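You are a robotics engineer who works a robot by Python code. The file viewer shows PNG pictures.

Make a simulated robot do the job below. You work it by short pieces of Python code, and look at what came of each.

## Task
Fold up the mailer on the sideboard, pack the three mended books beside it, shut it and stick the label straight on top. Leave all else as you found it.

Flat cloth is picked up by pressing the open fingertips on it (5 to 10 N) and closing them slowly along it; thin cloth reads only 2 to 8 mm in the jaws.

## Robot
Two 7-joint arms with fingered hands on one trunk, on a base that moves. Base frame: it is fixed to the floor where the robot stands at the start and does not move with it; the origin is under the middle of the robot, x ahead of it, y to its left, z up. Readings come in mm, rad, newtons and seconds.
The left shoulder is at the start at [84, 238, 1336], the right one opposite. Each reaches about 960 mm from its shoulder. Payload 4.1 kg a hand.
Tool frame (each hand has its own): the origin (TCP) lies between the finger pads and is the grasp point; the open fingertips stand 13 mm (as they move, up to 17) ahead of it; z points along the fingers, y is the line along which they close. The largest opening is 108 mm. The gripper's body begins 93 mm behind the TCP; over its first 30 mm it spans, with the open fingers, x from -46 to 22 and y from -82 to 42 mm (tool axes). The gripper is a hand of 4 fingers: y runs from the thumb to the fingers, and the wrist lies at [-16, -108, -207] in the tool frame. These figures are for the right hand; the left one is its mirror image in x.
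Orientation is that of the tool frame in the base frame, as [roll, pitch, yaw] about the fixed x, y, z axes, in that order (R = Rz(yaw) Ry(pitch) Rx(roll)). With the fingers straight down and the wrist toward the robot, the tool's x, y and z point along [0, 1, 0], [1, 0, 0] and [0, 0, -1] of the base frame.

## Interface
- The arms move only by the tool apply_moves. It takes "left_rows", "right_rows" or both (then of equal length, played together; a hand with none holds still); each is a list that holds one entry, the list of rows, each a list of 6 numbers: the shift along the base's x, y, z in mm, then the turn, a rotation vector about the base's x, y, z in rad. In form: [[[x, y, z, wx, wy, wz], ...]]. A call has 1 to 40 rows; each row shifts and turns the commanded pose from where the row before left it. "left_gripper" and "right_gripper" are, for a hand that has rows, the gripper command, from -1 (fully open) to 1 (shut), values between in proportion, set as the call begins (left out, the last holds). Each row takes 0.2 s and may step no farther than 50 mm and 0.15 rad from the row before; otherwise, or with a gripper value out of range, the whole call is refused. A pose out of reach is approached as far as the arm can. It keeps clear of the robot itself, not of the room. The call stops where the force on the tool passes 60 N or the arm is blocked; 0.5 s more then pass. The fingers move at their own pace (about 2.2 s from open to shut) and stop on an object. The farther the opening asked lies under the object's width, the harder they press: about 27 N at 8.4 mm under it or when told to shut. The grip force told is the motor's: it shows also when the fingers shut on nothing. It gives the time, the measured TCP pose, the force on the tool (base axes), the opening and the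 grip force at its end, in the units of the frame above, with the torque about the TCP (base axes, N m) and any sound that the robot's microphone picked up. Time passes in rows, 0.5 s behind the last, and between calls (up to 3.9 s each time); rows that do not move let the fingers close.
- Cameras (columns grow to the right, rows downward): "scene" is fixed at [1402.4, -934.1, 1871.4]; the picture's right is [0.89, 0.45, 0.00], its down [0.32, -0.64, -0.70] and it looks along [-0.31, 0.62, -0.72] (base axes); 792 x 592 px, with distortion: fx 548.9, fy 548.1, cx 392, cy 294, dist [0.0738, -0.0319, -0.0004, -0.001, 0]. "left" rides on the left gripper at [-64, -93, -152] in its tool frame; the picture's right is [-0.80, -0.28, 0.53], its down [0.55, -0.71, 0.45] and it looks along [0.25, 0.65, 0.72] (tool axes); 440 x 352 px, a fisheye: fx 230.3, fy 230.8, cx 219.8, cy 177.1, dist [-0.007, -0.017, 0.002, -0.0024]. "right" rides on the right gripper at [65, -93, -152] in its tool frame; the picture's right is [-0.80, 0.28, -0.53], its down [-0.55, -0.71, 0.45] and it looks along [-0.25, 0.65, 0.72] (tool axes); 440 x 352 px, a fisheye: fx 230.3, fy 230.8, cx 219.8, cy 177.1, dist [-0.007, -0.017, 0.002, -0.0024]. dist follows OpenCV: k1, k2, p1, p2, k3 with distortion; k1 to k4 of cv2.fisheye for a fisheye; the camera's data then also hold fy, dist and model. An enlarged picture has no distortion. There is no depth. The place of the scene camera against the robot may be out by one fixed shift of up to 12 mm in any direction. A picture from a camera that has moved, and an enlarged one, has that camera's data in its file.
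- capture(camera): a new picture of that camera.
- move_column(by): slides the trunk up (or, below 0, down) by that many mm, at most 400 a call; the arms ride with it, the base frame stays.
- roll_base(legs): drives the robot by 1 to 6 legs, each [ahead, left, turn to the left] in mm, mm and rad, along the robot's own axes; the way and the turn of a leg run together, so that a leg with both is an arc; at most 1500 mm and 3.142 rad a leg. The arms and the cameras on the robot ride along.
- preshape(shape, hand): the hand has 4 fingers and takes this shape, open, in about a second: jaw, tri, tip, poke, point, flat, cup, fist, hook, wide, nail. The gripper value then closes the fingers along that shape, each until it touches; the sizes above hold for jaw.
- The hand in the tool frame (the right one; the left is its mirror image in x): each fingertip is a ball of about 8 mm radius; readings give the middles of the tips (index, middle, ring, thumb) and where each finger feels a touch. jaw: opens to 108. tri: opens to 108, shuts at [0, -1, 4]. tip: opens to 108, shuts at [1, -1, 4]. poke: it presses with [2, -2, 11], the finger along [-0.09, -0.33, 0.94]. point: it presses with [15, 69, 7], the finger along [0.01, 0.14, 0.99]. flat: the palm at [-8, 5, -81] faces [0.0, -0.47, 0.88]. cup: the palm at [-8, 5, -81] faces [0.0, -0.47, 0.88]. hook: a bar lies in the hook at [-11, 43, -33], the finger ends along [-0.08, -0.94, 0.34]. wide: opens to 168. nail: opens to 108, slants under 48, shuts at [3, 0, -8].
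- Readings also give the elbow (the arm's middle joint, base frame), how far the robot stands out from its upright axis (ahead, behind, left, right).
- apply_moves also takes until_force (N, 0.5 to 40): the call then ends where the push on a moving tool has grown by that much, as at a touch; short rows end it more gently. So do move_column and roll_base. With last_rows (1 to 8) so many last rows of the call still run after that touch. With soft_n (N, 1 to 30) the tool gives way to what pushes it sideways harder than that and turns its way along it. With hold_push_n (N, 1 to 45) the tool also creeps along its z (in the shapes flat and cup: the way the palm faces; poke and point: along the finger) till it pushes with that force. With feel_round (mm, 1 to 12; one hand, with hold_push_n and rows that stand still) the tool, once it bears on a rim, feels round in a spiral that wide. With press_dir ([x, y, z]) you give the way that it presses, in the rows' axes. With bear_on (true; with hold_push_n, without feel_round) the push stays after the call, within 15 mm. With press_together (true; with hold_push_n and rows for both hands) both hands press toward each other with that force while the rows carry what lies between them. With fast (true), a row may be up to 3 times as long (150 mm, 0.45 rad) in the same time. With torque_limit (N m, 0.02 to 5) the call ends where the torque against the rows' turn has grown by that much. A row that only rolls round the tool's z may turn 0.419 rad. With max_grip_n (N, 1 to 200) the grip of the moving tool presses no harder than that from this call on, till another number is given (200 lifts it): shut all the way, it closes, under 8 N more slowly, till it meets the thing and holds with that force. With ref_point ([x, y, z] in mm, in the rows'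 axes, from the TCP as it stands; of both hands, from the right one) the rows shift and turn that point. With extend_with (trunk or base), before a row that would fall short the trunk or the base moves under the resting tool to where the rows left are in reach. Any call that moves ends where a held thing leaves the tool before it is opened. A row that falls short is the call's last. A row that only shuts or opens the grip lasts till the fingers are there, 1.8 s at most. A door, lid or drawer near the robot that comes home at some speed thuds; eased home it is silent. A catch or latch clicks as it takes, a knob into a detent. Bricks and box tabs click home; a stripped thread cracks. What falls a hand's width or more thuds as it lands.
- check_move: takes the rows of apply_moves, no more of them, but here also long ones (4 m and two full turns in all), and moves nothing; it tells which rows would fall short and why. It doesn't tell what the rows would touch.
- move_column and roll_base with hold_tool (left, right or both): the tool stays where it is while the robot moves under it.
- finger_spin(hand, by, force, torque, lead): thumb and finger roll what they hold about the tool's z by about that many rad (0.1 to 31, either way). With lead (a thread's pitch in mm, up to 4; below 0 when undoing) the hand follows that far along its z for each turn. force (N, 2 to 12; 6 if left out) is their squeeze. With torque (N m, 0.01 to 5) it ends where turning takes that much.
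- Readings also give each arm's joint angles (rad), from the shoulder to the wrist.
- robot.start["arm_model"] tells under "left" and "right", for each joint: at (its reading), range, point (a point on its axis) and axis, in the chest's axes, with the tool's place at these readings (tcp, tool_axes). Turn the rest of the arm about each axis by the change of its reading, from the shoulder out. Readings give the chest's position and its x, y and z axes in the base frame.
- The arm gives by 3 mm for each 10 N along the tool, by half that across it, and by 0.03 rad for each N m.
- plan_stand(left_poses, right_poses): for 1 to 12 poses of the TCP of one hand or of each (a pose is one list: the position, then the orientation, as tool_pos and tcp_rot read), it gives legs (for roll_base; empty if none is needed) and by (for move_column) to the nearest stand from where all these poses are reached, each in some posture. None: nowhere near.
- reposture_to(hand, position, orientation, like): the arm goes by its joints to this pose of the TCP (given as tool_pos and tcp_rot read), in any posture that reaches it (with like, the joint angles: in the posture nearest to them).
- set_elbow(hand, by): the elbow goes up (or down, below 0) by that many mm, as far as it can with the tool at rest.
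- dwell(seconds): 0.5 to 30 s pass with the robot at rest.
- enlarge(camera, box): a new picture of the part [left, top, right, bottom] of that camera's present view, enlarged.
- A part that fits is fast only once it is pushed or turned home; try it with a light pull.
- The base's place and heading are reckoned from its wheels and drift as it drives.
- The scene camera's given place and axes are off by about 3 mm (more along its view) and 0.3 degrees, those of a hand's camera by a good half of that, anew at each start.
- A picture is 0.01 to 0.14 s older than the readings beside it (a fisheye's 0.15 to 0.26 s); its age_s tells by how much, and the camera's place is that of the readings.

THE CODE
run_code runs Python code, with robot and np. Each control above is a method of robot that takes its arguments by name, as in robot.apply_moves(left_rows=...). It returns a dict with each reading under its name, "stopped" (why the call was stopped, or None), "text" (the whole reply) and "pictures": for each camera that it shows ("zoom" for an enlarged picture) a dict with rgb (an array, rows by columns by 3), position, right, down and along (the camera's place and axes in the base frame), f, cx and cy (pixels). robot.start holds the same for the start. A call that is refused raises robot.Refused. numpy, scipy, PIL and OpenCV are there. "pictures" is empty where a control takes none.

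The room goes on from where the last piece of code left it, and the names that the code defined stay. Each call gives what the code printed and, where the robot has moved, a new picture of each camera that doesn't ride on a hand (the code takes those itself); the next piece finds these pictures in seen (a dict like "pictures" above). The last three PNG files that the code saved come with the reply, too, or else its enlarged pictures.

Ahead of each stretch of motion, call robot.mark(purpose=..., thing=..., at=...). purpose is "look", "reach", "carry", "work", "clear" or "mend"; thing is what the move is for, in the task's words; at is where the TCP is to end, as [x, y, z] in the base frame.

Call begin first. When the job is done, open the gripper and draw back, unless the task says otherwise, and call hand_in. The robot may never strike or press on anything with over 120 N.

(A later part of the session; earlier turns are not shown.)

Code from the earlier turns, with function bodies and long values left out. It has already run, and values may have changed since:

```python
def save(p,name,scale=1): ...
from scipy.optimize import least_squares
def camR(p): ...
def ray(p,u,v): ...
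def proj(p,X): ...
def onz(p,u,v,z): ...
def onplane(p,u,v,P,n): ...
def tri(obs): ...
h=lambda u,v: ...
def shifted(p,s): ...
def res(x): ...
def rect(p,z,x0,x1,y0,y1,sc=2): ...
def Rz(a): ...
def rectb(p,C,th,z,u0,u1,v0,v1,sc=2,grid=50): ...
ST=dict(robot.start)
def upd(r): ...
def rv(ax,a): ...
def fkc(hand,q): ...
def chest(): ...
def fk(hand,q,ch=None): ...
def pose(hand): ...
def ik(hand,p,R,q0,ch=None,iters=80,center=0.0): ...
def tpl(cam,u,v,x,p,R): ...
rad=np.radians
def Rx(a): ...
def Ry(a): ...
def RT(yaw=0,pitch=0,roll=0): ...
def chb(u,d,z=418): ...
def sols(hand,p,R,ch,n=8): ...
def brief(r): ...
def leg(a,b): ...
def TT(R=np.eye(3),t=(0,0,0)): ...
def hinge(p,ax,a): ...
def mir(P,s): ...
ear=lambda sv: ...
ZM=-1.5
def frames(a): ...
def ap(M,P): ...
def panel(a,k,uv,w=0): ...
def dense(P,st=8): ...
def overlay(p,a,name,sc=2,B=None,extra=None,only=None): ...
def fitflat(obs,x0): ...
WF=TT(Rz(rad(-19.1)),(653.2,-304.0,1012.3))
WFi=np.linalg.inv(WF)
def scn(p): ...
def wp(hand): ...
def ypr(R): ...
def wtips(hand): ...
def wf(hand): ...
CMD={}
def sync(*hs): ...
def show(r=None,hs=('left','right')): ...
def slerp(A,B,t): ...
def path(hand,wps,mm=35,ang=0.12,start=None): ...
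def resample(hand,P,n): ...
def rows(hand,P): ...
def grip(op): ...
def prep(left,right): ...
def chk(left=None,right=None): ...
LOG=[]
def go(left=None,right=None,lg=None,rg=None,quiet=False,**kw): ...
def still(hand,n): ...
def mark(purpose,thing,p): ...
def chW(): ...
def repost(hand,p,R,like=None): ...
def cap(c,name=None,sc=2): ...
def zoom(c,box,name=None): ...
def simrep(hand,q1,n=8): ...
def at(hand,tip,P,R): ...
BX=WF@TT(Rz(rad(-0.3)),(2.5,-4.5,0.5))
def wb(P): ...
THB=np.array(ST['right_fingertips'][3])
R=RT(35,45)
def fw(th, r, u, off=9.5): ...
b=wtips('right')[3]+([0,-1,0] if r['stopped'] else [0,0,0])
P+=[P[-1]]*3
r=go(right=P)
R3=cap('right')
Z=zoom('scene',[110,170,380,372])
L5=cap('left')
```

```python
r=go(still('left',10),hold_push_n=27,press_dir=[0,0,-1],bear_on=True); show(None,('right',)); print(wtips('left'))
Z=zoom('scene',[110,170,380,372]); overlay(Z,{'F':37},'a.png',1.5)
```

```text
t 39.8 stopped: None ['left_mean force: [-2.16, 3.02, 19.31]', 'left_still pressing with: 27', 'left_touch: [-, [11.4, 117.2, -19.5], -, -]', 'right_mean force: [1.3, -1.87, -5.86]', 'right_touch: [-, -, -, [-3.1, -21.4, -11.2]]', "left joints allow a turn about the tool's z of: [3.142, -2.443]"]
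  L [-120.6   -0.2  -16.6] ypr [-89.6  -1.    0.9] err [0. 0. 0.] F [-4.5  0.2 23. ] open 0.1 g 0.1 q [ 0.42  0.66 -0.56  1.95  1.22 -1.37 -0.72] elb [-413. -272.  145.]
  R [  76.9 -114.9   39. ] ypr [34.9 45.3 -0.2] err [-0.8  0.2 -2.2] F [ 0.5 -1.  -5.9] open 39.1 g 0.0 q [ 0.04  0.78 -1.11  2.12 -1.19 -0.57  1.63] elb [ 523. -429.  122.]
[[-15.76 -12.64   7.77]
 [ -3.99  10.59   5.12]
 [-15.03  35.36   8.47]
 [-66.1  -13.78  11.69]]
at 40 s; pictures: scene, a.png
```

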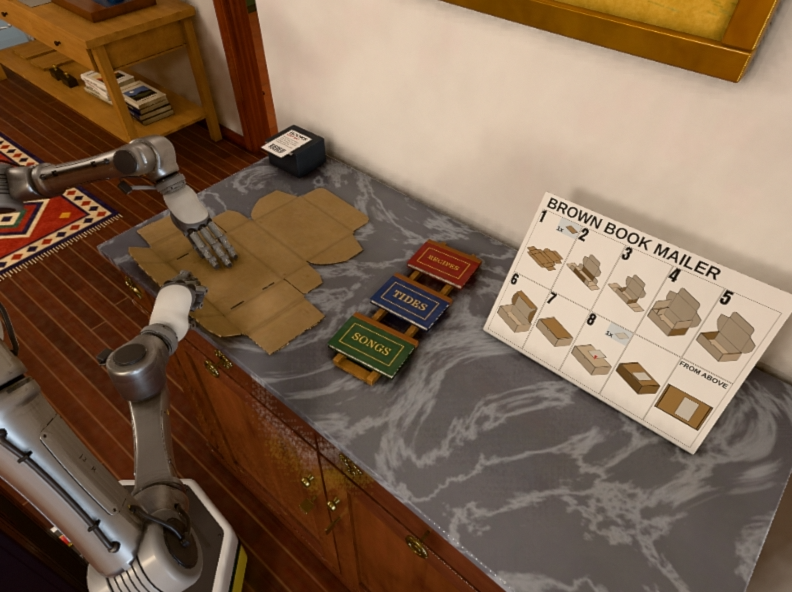

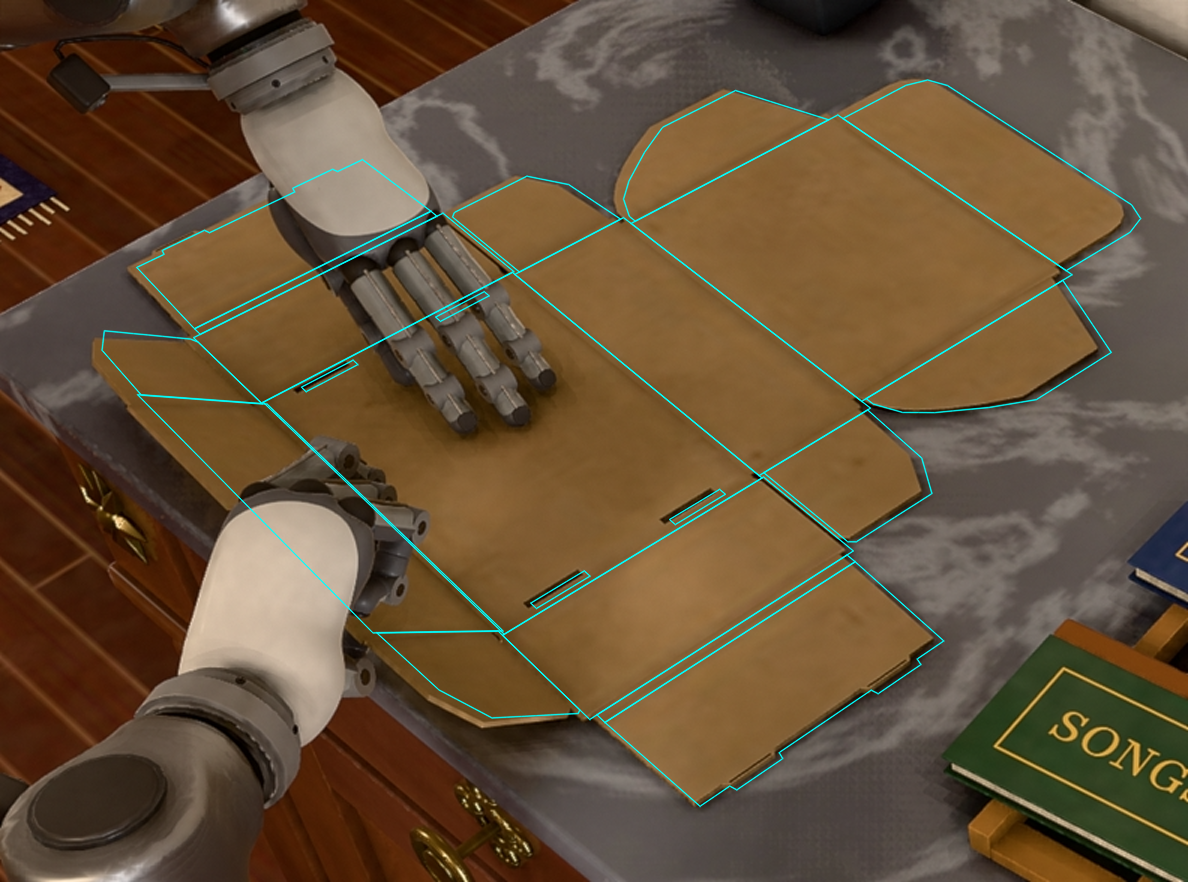

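```python
BX=WF@TT(Rz(rad(-0.2)),(-0.5,-4.5,0.5))
ths=np.arange(45,113,8.4)
P=[(at('right',THB,fw(th,60,90-30*(th-37)/75),R),R) for th in ths]; P+=[P[-1]]*2
r=go(right=P); print(wtips('right')[3],ths[-1])
Z=zoom('scene',[110,170,380,372]); overlay(Z,{'F':ths[-1]},'a.png',1.2)
P=[(at('right',THB,fw(th,60,60),R),R) for th in (100,88,76,66)]
r=go(right=P+[P[-1]]*2); print(wtips('right')[3])
Z=zoom('scene',[110,170,380,372]); overlay(Z,{'F':90},'b.png',1.2)
L5=cap('left'); overlay(L5,{'F':90},'L5.png')
```

```text
t 42.3 stopped: None ['left_mean force: [-3.06, 2.61, 25.74]', 'left_still pressing with: 27', 'left_touch: [-, [10.9, 115.6, -17.3], -, -]', 'right_mean force: [0.53, -3.84, -1.06]', 'right_touch: [-, -, -, [-6.2, -22.2, 0.7]]', "right joints allow a turn about the tool's z of: [1.571, -3.142]"]
  R [ 43.  -51.2  73.5] ypr [35.1 45.  -0.2] err [-0.1 -3.9  1.7] F [ 0.9 -2.9  0.6] open 38.3 g 0.0 q [ 0.25  0.69 -1.15  2.11 -0.89 -0.67  1.44] elb [ 494. -345.  117.]
[ 58.73 -71.58  61.41] 112.19999999999999
t 44.3 stopped: None ['left_mean force: [-1.42, 0.97, 26.48]', 'left_still pressing with: 27', 'left_touch: [-, [12.2, 115.4, -17.6], -, -]', 'right_mean force: [-0.53, -0.44, 0.27]', 'right_touch: [-, -, -, [-6.7, -23.8, -0.3]]', "right joints allow a turn about the tool's z of: [1.571, -2.618]"]
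  R [ 43.1 -95.4  63.6] ypr [35.2 45.1 -0.1] err [-0. -1.  0.] F [-1.2 -0.4 -0.2] open 39.7 g 0.1 q [ 0.15  0.69 -1.18  2.15 -1.   -0.68  1.44] elb [ 495. -386.  109.]
[  59.17 -116.59   49.61]
at 44 s; pictures: scene, a.png, b.png, L5.png
```

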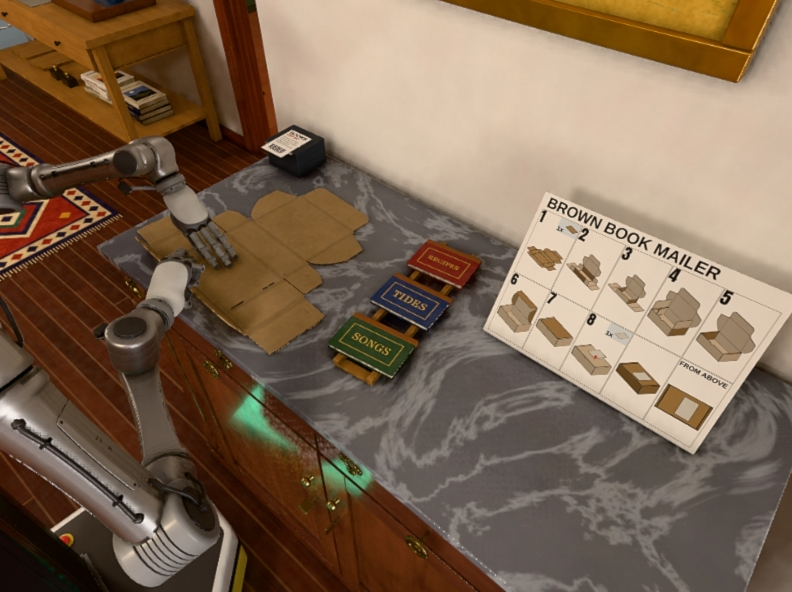

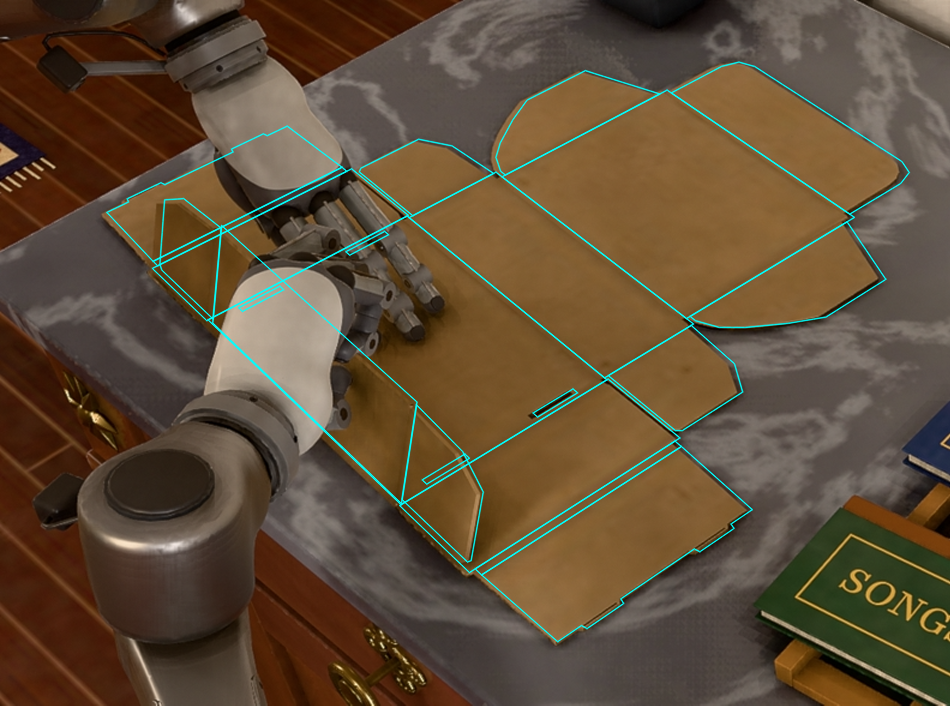

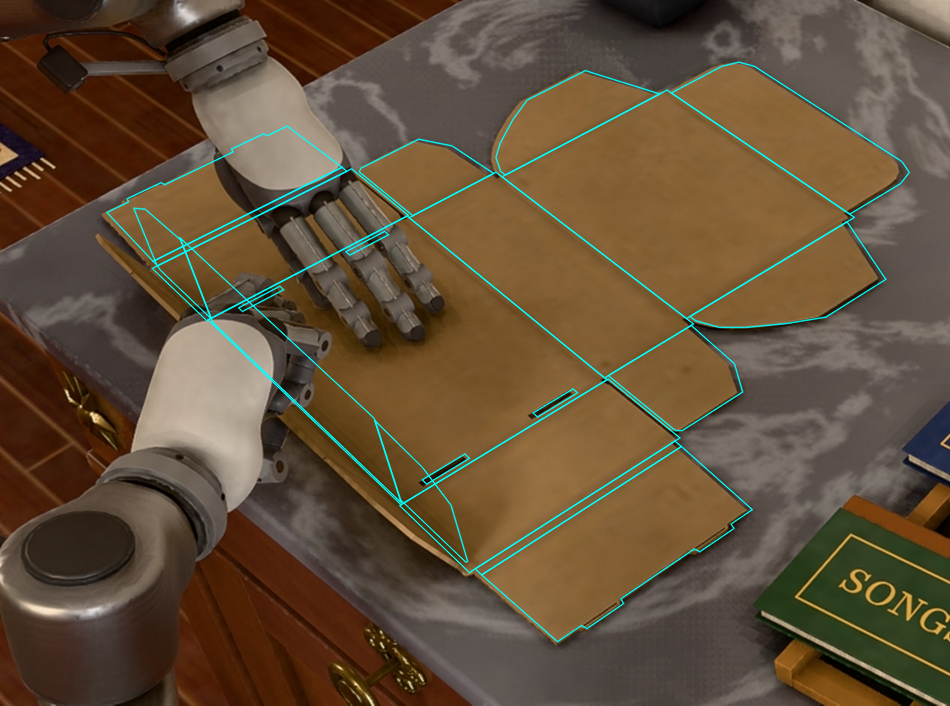

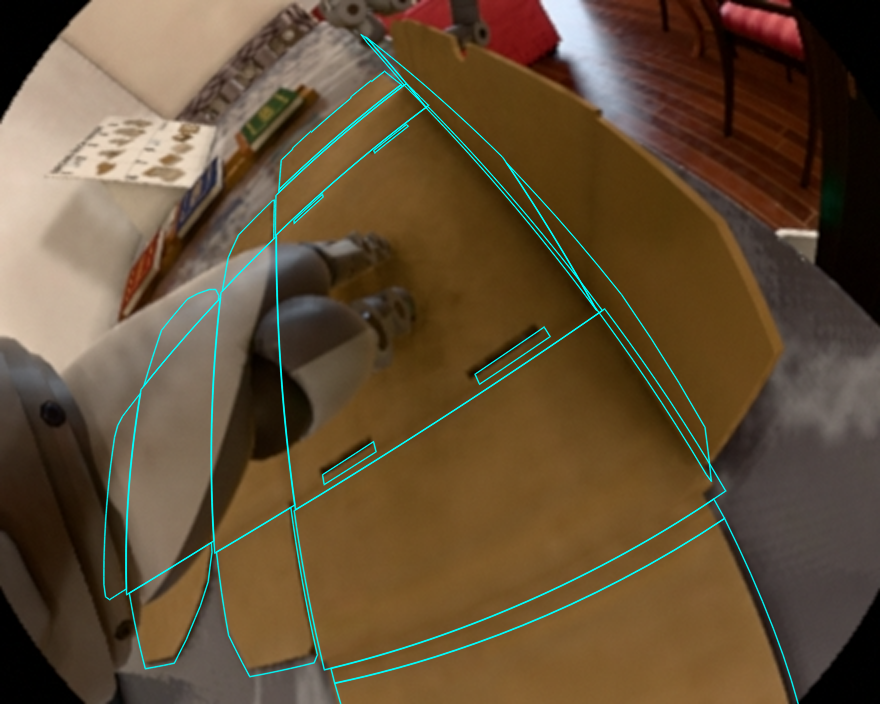

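```python
def ang_fit(cam,uv,pan,pt,a,key,w=0):
    f=lambda x:proj(cam,ap(BX,panel({**a,key:x[0]},pan,[pt],w)))[0]-uv
    s=least_squares(f,[a.get(key,60)]); return round(s.x[0],1),s.fun.round(1)
print(ang_fit(L5,h(779,348),'eFl',(-186,-132),{},'F'),ang_fit(L5,h(598,111),'F',(-113.5,-150),{},'F'))
r=robot.dwell(seconds=2); show(r)
L6=cap('left'); overlay(L6,{'F':65},'L5.png')
print(LOG[-1])
```

```text
(np.float64(67.7), array([6.1, 9.5])) (np.float64(67.8), array([0.1, 0.3]))
t 46.3 stopped: None ['left_mean force: [-2.15, 1.78, 25.66]', 'left_still pressing with: 27', 'left_touch: [-, [11.1, 116.2, -18.3], -, -]', 'right_mean force: [-0.45, -1.1, -0.24]', 'right_touch: [-, -, -, [-6.1, -22.8, 0.1]]']
  L [-119.5   -0.4  -16.1] ypr [-89.7  -0.5   1. ] err [ 1.  -0.3  0.5] F [-3.3  0.  25.8] open 0.1 g 0.0 q [ 0.42  0.66 -0.56  1.95  1.23 -1.36 -0.73] elb [-414. -273.  143.]
  R [ 43.1 -95.   63.4] ypr [35.2 45.1 -0.1] err [-0.  -0.7 -0.2] F [ 0.2 -0.6 -1.1] open 39.3 g 0.0 q [ 0.15  0.69 -1.18  2.15 -1.   -0.68  1.44] elb [ 496. -388.  108.]
t: 44.3
left_tool_pos: [540.6, -265.7, 996.5]
left_tcp_rot: [-3.134, -0.018, 1.241]
left_contact_force: [-1.9, 0.8, 27.0]
left_mean force: [-1.42, 0.97, 26.48]
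left_still pressing with: 27
left_wrist_torque: [-0.73, -2.98, 0.1]
left_opening: 0.1
left_grasp_force: 0.1
left_shape: flat
left_fingertips: [[-12.9, 104.3, -26.3], [11.4, 114.3, -21.7], [35.1, 105.4, -26.3], [-13.6, 53.9, -29.4]]
left_touch: [-, [12.2, 115.4, -17.6], -, -]
left_joint angles: [0.419, 0.658, -0.559, 1.951, 1.229, -1.363, -0.728]
left_elbow: [173.1, -426.5, 1155.7]
right_tool_pos: [662.7, -408.2, 1075.9]
right_tcp_rot: [2.354, 0.002, -2.861]
right_contact_force: [-1.3, 0.0, -0.2]
right_mean force: [-0.53, -0.44, 0.27]
right_wrist_torque: [0.0, 0.01, -0.04]
right_opening: 39.7
right_grasp_force: 0.1
right_shape: nail
right_fingertips: [[0.7, 27.0, -7.8], [-10.2, -3.8, -50.4], [-27.5, -7.8, -58.6], [-0.9, -28.7, -9.0]]
right_touch: [-, -, -, [-6.7, -23.8, -0.3]]
right_joint angles: [0.15, 0.693, -1.18, 2.152, -1.002, -0.677, 1.442]
right_elbow: [994.6, -830.8, 1121.6]
right joints allow a turn about the tool's z of: [1.571, -2.618]
trunk travel left (down, up): [-934.0, 6.0]
robot x, y, heading: [514.6, -811.8, 1.237]
stands out: [588.0, 289.0, 530.0, 535.0]
chest position: [513.4, -811.4, 1428.3]
chest axes: [[0.3279, 0.9447, -0.0002], [-0.9447, 0.3279, -0.0003], [-0.0002, 0.0003, 1.0]]
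at 46 s; pictures: scene, L5.png
```

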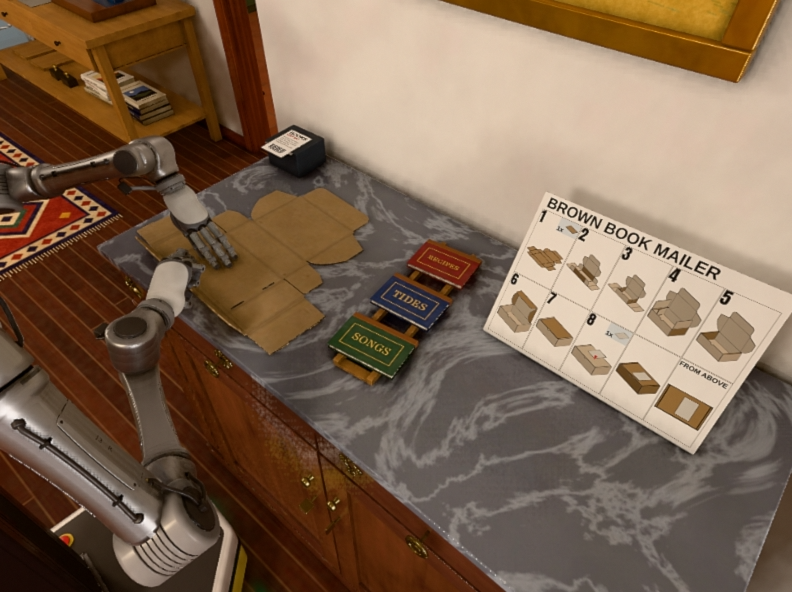

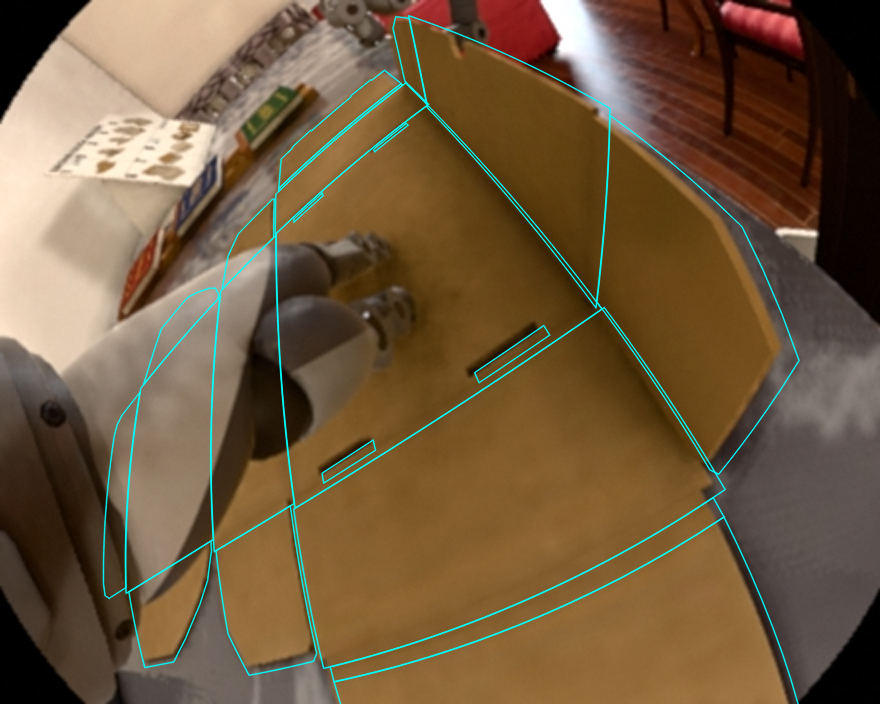

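```python
R=RT(35,45)
FT=np.array([-11.8,112.3,-18.1])
P=path('right',[(at('right',THB,(62,-146,32),R),R,18),(at('right',THB,(70,-158,50),R),R,20),(at('right',THB,(100,-145,95),R),R),((190,-50,115),RT(45,35)),((255,60,90),RT(55,25))])
chk(None,P)
mark('reach','mailer',at('right',FT,(200,200,45),RT(60,20)))
r=go(right=P)
r=robot.preshape(shape='flat',hand='right'); upd(r); print(r['right_fingertips']); print(wtips('right'))
L6=cap('left'); overlay(L6,{'F':55},'L5.png'); R4=cap('right'); overlay(R4,{'F':55},'R4.png')
```

```text
check 15 rows: every row is in reach
right fingertips at the last pose, as now bent (base frame): [[900.0, -314.0, 1120.0], [936.0, -345.0, 1146.0], [954.0, -341.0, 1152.0], [931.0, -354.0, 1098.0]]
t 50.6 stopped: None ['left_still pressing with: 27', 'left_touch: [-, [11.6, 115.7, -18.5], -, -]', "right joints allow a turn about the tool's z of: [2.618, -6.283]"]
  R [255.2  60.4  89. ] ypr [54.8 25.   0. ] err [ 0.2  0.4 -1. ] F [1. 0. 1.] open 39.5 g 0.1 q [ 0.66  1.27 -1.18  1.81 -0.48  0.2   1.61] elb [ 614. -284.  333.]
[[11.9, 102.7, -24.3], [-12.4, 112.1, -18.3], [-34.8, 99.6, -19.6], [12.9, 48.5, -25.0]]
[[180.72  98.4  154.34]
 [185.73 124.63 152.92]
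 [208.38 136.06 148.87]
 [220.52  69.07 132.1 ]]
at 51 s; pictures: scene, L5.png, R4.png
```

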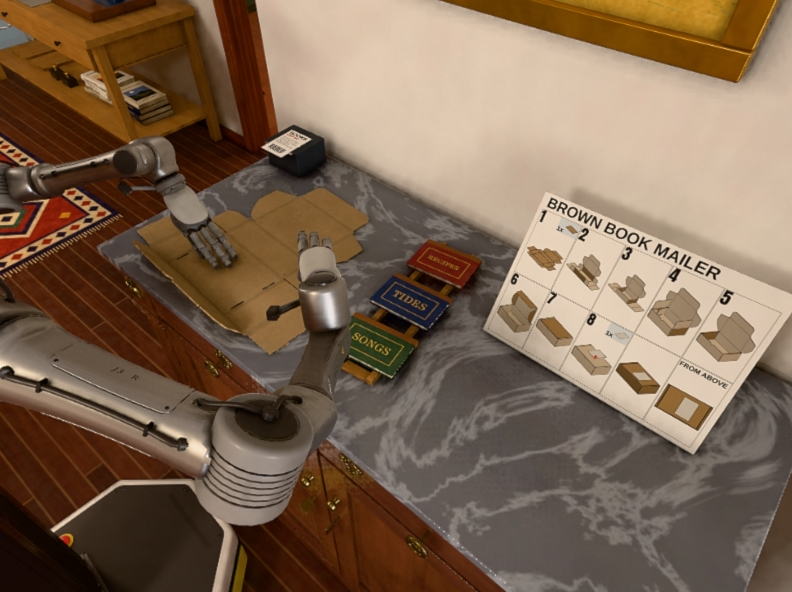

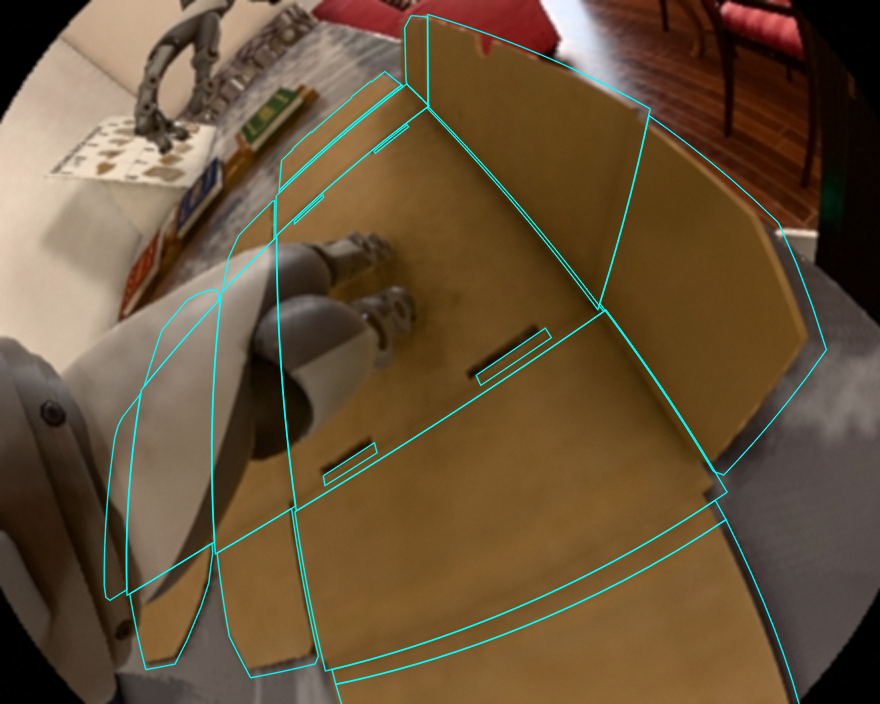

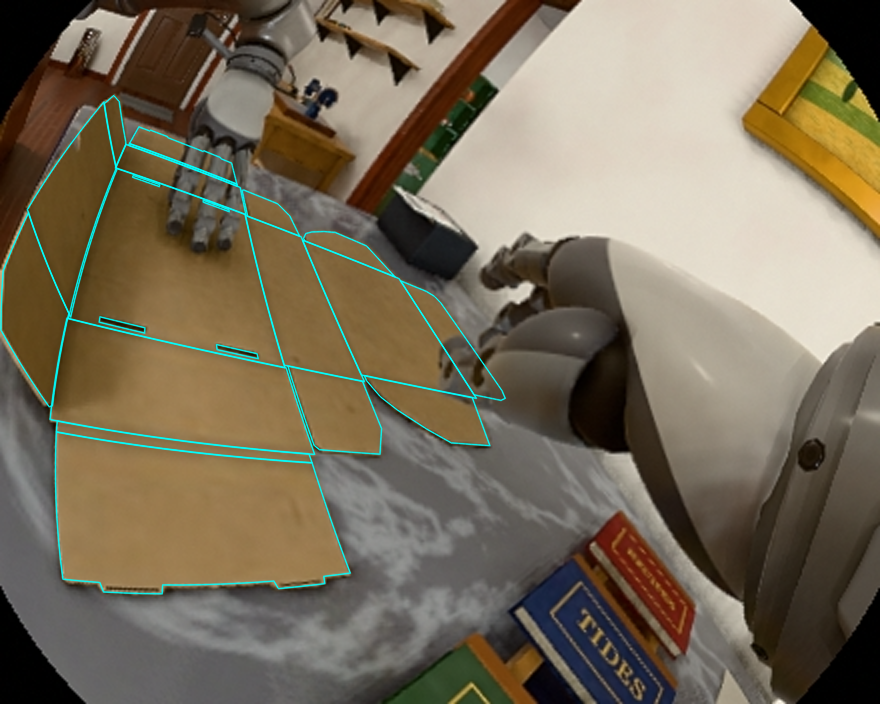

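```python
FTR=np.array(ST['right_fingertips'][1]); FLI=np.array([-12.5,102,-23.]); FLM=np.array([11.6,112.3,-18.3])
mark('work','mailer',(-120,-120,0))
r=go(path('left',[(CMD['left'][0]+[0,0,24],None,12),(CMD['left'][0]+[0,-20,55],None,20)]),quiet=True); sync('left'); show(None,('left',)); print(ST['left_fingertips'])
FLI=np.array(ST['left_fingertips'][0]); FLM=np.array(ST['left_fingertips'][1])
RLh=RT(-85,-6); RRh=RT(60,20)
PL=path('left',[(at('left',FLI,(-10,-75,64),RLh),RLh,20),(at('left',FLI,(-10,-99,57),RLh),RLh,12)])
PR=path('right',[(at('right',FTR,(205,185,90),RRh),RRh,25),(at('right',FTR,(200,208,48),RRh),RRh,20)])
chk(PL,PR); r=go(PL,PR); print(wtips('left'))
PL=path('left',[(at('left',FLI,(-10,-110,44),RLh),RLh,6),(at('left',FLI,(-10,-122,29),RLh),RLh,6),(at('left',FLI,(-10,-129,15),RLh),RLh,5)])
r=go(PL+[PL[-1]]*2); print(wtips('left'))
R4=cap('right'); overlay(R4,{'F':55},'R4.png'); Z=zoom('scene',[110,150,410,374],'a.png')
```

```text
L [-121.5  -23.9   25.8] ypr [-90.2  -5.8  -0.1] err [0. 0. 0.] F [-0.2 -0.2 -0.8] open 0.1 g 0.1 q [ 0.45  0.7  -0.57  2.1   1.21 -1.48 -0.56] elb [-425. -265.  162.]
[[-12.9, 104.3, -26.3], [10.2, 105.7, -11.7], [35.1, 105.4, -26.3], [-13.6, 53.9, -29.4]]
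check 7 rows: every row is in reach
left fingertips at the last pose, as now bent (base frame): [[612.0, -394.0, 1068.0], [618.0, -372.0, 1054.0], [624.0, -348.0, 1068.0], [564.0, -383.0, 1078.0]]
right fingertips at the last pose, as now bent (base frame): [[898.0, -197.0, 1064.0], [908.0, -172.0, 1064.0], [934.0, -165.0, 1065.0], [929.0, -235.0, 1051.0]]
t 55.3 stopped: None ["left joints allow a turn about the tool's z of: [4.189, -2.269]", "right joints allow a turn about the tool's z of: [3.316, -6.283]"]
  L [-116.7  -94.4   41.3] ypr [-85.3  -6.2  -0.1] err [ 0.5  1.  -0.4] F [0.1 0.9 0.4] open 0.1 g 0.1 q [ 0.32  0.74 -0.56  2.36  1.11 -1.51 -0.35] elb [-442. -311.  147.]
  R [279.3 147.8  -7.7] ypr [60.1 20.1  0.1] err [-0.3  0.1 -0.2] F [-0.1 -0.3 -0.6] open 0.1 g 0.0 q [ 0.76  1.   -1.26  1.25 -0.43  0.52  1.44] elb [ 555. -220.  279.]
[[  -9.51  -98.56   56.15]
 [  -2.92  -73.54   50.16]
 [ -12.33  -50.63   55.99]
 [ -59.05 -103.3    64.7 ]]
t 58.4 stopped: None ['left_mean force: [-0.77, 1.26, 3.31]', 'left_touch: [[-13.7, 105.6, -20.8], [10.4, 114.9, -15.2], -, -]', 'right_mean force: [-0.04, 0.21, 0.32]', "left joints allow a turn about the tool's z of: [4.189, -2.269]"]
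  L [-117.1 -125.6    1. ] ypr [-84.6  -5.5  -0.2] err [ 0.1 -0.2  1.3] F [-1.6  0.8  2.9] open 0.1 g 0.2 q [ 0.21  0.74 -0.62  2.37  0.99 -1.44 -0.39] elb [-445. -353.  131.]
[[ -11.11 -128.18   17.97]
 [  -1.5  -102.4    10.88]
 [ -13.44  -80.6    16.87]
 [ -59.64 -133.81   25.12]]
at 58 s; pictures: scene, R4.png, a.png
```

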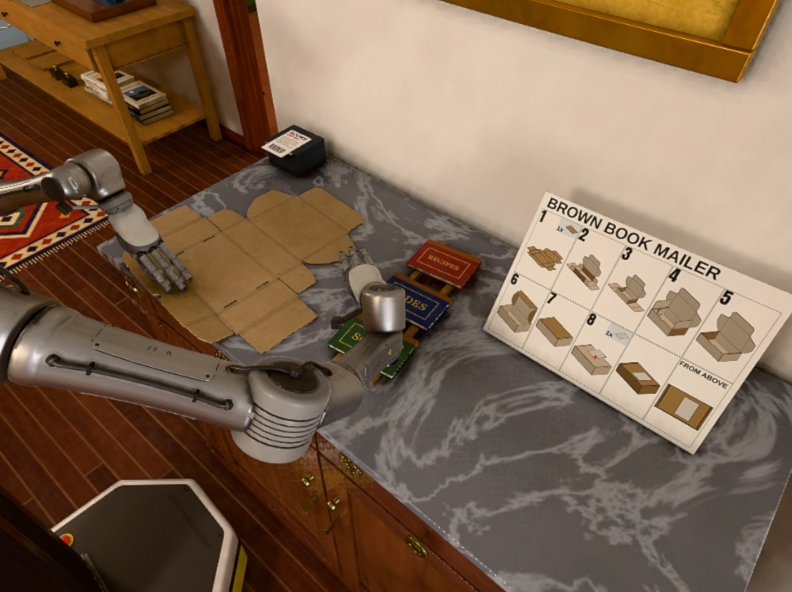

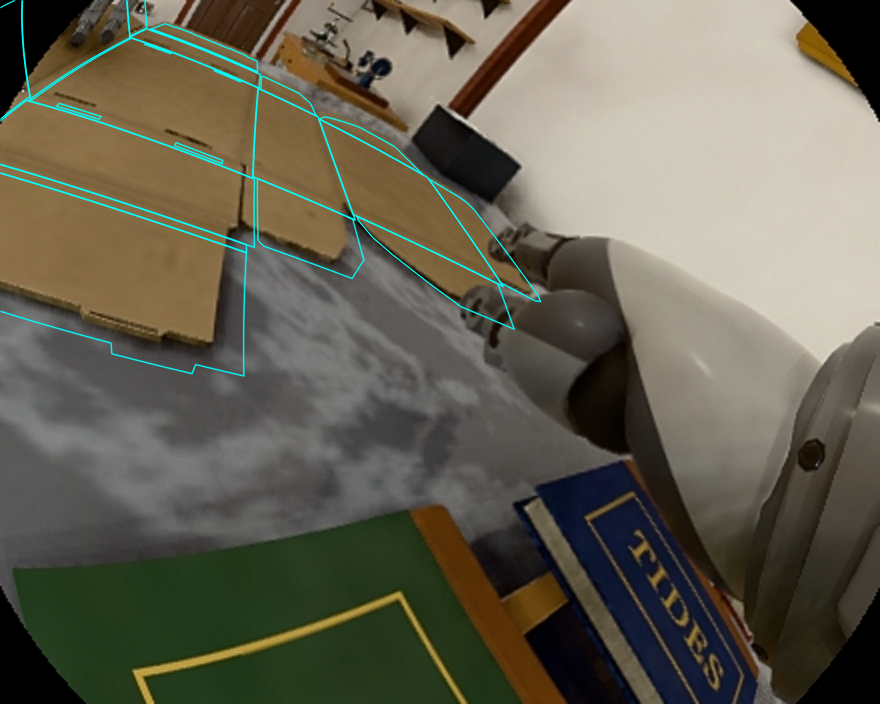

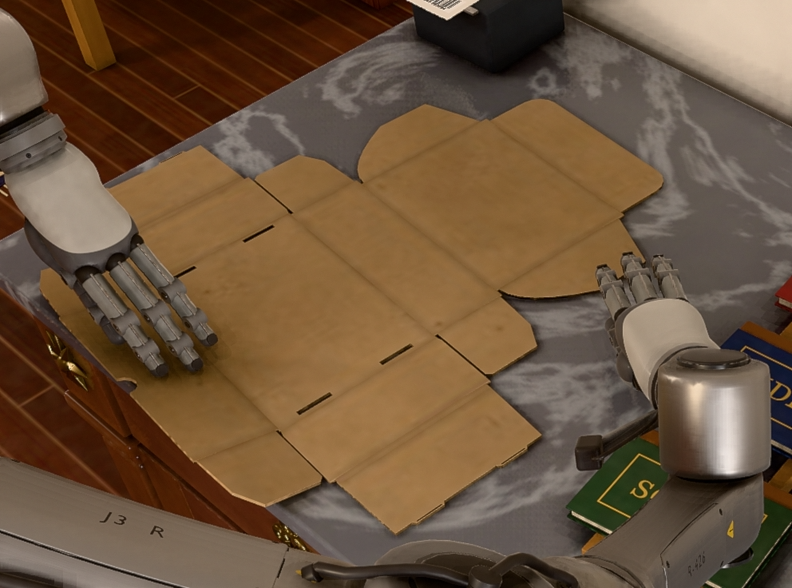

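```python
def triW(*o):
    X,e=tri(o); return ap(WFi,X).round(1),e
print('inner back',triW((R4,*h(211,341)),(Z,541,436)))
print('ear',triW((R4,*h(336,257)),(Z,537,347)))
print('lidroot',triW((R4,*h(345,203)),(Z,500,291)))
print('slotB',triW((R4,*h(187,137)),(Z,396,353)),'slotF',triW((R4,*h(75,100)),(Z,314,403)))
print('outer back',triW((R4,*h(240,228)),(Z,491,377)))
for nm,uv in{'tuckroot':(622,214),'dustL':(426,104),'innerF':(399,533),'earF':(267,505),'notch':(128,386)}.items(): print(nm,ap(WFi,onz(Z,*uv,1013)))
```

```text
inner back (array([249.5,  56.1,  -6.3]), [0.9, 0.9])
ear (array([177.4, 114.7,   3.7]), [2.3, 2.3])
lidroot (array([ 98.2, 137.1,   2.1]), [2.1, 2.1])
slotB (array([96.2, 25.3,  1.3]), [0.7, 0.7]) slotF (array([ 94.4, -55.4,  -0.6]), [1.1, 1.1])
outer back (array([172. ,  66.5,  -2.8]), [0.5, 0.5])
tuckroot [ 92.92 283.     0.7 ]
dustL [-179.43  258.19    0.7 ]
innerF [256.37 -86.57   0.7 ]
earF [ 162.83 -142.36    0.7 ]
notch [ -28.02 -155.18    0.7 ]
at 58 s; pictures: none, as the robot has not moved
```

```python
def fit2(obs,a={},keys=(),x0=None,z=None,verbose=True):
    # obs: (cam,u,v,panel,(pu,pv),w)
    B0=WFi@BX; x0=[B0[0,3],B0[1,3],np.degrees(np.arctan2(B0[1,0],B0[0,0]))]+[a.get(k,0) for k in keys]
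    z=B0[2,3] if z is None else z
    def mk(x): return WF@TT(Rz(rad(x[2])),(x[0],x[1],z)),{**a,**dict(zip(keys,x[3:]))}
    def f(x):
        B,aa=mk(x); out=[]
        for o in obs:
            X=ap(B,panel(aa,o[3],[o[4]],o[5] if len(o)>5 else 0)); d=np.linalg.norm(X[0]-o[0]['position'])
            out+=list((proj(o[0],X)[0]-[o[1],o[2]])*d/o[0]['f'])
        return np.array(out)
    s=least_squares(f,x0)
    if verbose: print('pose',s.x[:3],dict(zip(keys,s.x[3:].round(1))),'res mm',np.linalg.norm(s.fun.reshape(-1,2),axis=1).round(1))
    return mk(s.x)
Bs,_=fit2([(Z,541,436,'base',(268,71.5)),(Z,537,347,'base',(186,132)),(Z,500,291,'base',(106,151)),(Z,396,353,'base',(110,41)),(Z,314,403,'base',(110,-41)),(Z,622,214,'base',(106,296)),(Z,426,104,'base',(-170,271)),(Z,399,533,'base',(268,-71.5)),(Z,258,233,'base',(-110,41))])
Br,_=fit2([(R4,*h(211,341),'base',(268,71.5)),(R4,*h(336,257),'base',(186,132)),(R4,*h(345,203),'base',(106,151)),(R4,*h(187,137),'base',(110,41)),(R4,*h(75,100),'base',(110,-41)),(R4,*h(240,228),'base',(188,79))])
overlay(Z,{'F':10},'a.png',1.5,B=Bs); overlay(R4,{'F':10},'R4.png',B=Bs)
L6=cap('left'); overlay(L6,{'F':10},'L5.png',B=Bs)
```

```text
pose [-12.97 -14.74  -0.5 ] {} res mm [2.6 1.4 1.9 1.4 0.2 2.6 1.  2.8 0.7]
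pose [-13.76 -10.29  -1.17] {} res mm [0.9 2.  2.2 2.9 0.7 1.4]
at 58 s; pictures: a.png, R4.png, L5.png
```

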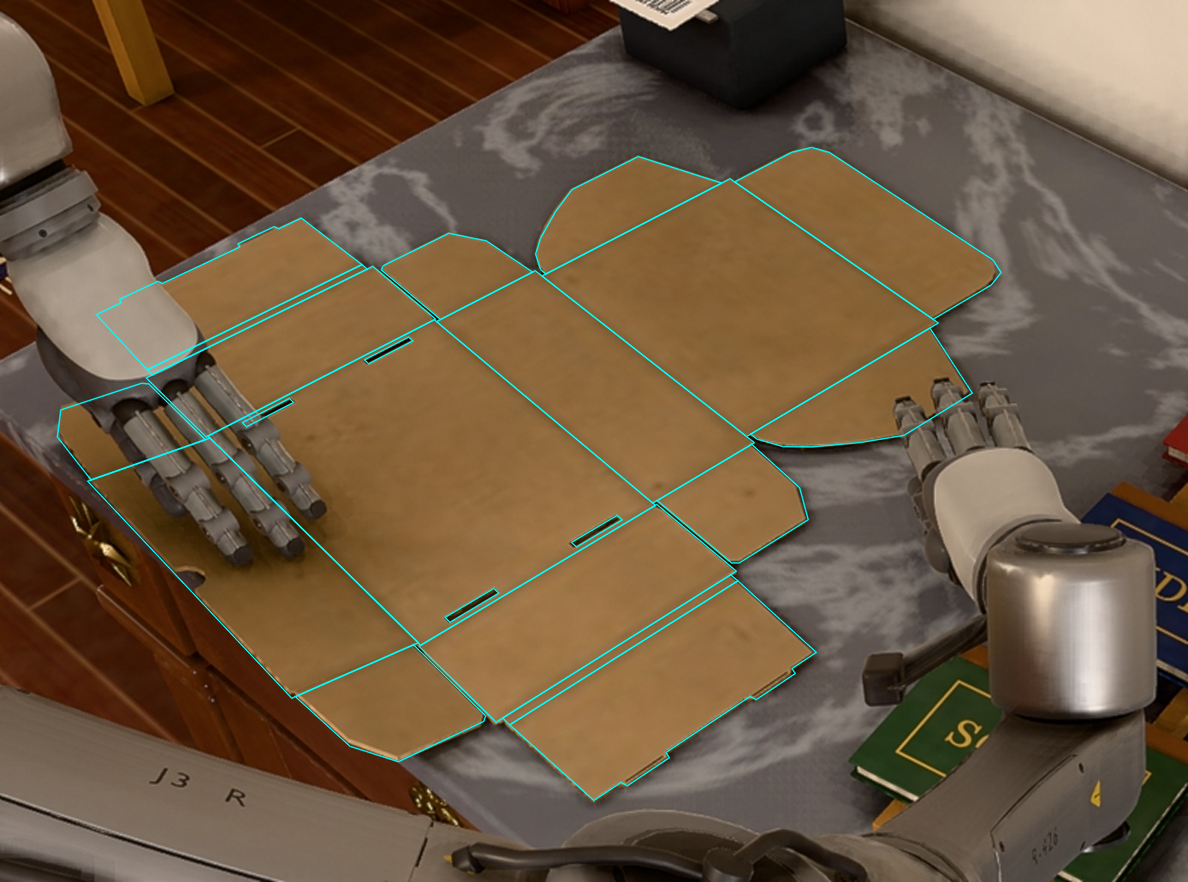

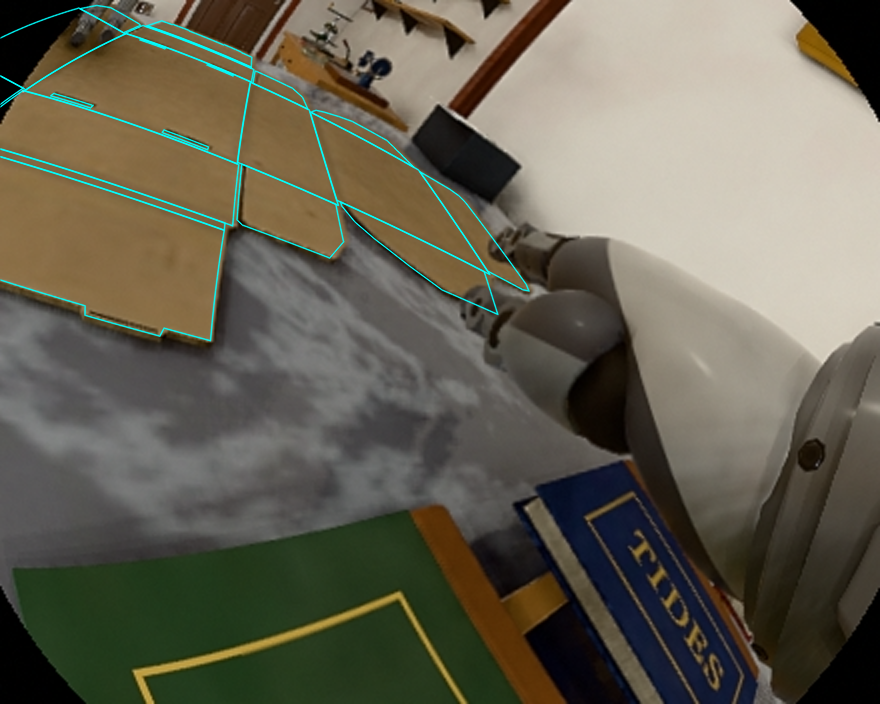

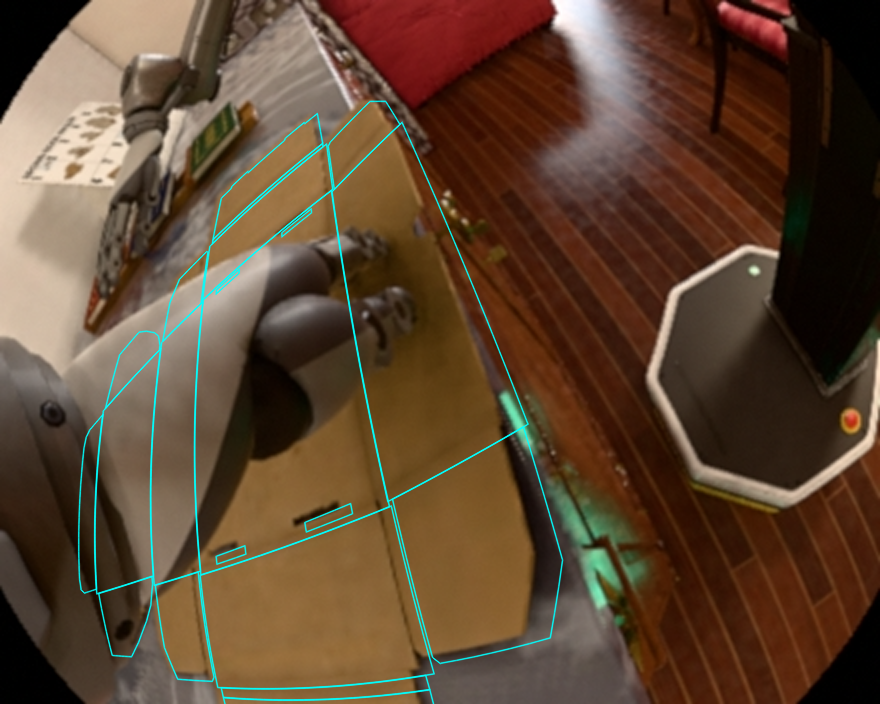

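```python
BX=WF@TT(Rz(rad(-0.7)),(-13,-11,0.5))
mark('mend','mailer',(-40,-90,90))
PL=path('left',[(at('left',FLI,(-10,-120,35),RLh),RLh,12),(at('left',FLI,(-10,-105,60),RLh),RLh,15),(at('left',FLI,(20,-70,110),RT(-70,10)),RT(-70,10),25)])
chk(PL); r=go(PL); 
r=robot.preshape(shape='jaw',hand='left'); upd(r); print(r['left_fingertips'])
L6=cap('left'); overlay(L6,{'F':45},'L5.png'); Z=zoom('scene',[110,150,410,374]); overlay(Z,{'F':45},'a.png',1.5)
```

```text
check 8 rows: every row is in reach
left fingertips at the last pose, as now bent (base frame): [[650.0, -377.0, 1122.0], [661.0, -351.0, 1118.0], [650.0, -329.0, 1121.0], [600.0, -378.0, 1116.0]]
t 60.4 stopped: None ["left joints allow a turn about the tool's z of: [4.014, -1.745]"]
  L [-75.  -91.4  65.7] ypr [-70.    9.6  -0.3] err [ 1.6  0.1 -0.3] F [0.8 0.8 0.4] open 103.6 g 0.1 q [ 0.16  0.64 -0.46  2.44  0.96 -1.33 -0.2 ] elb [-420. -367.  108.]
[[-8.5, 64.4, 3.1], [10.3, 66.2, 4.6], [28.0, 69.6, -0.8], [6.2, -57.5, 2.4]]
at 61 s; pictures: scene, L5.png, a.png
```

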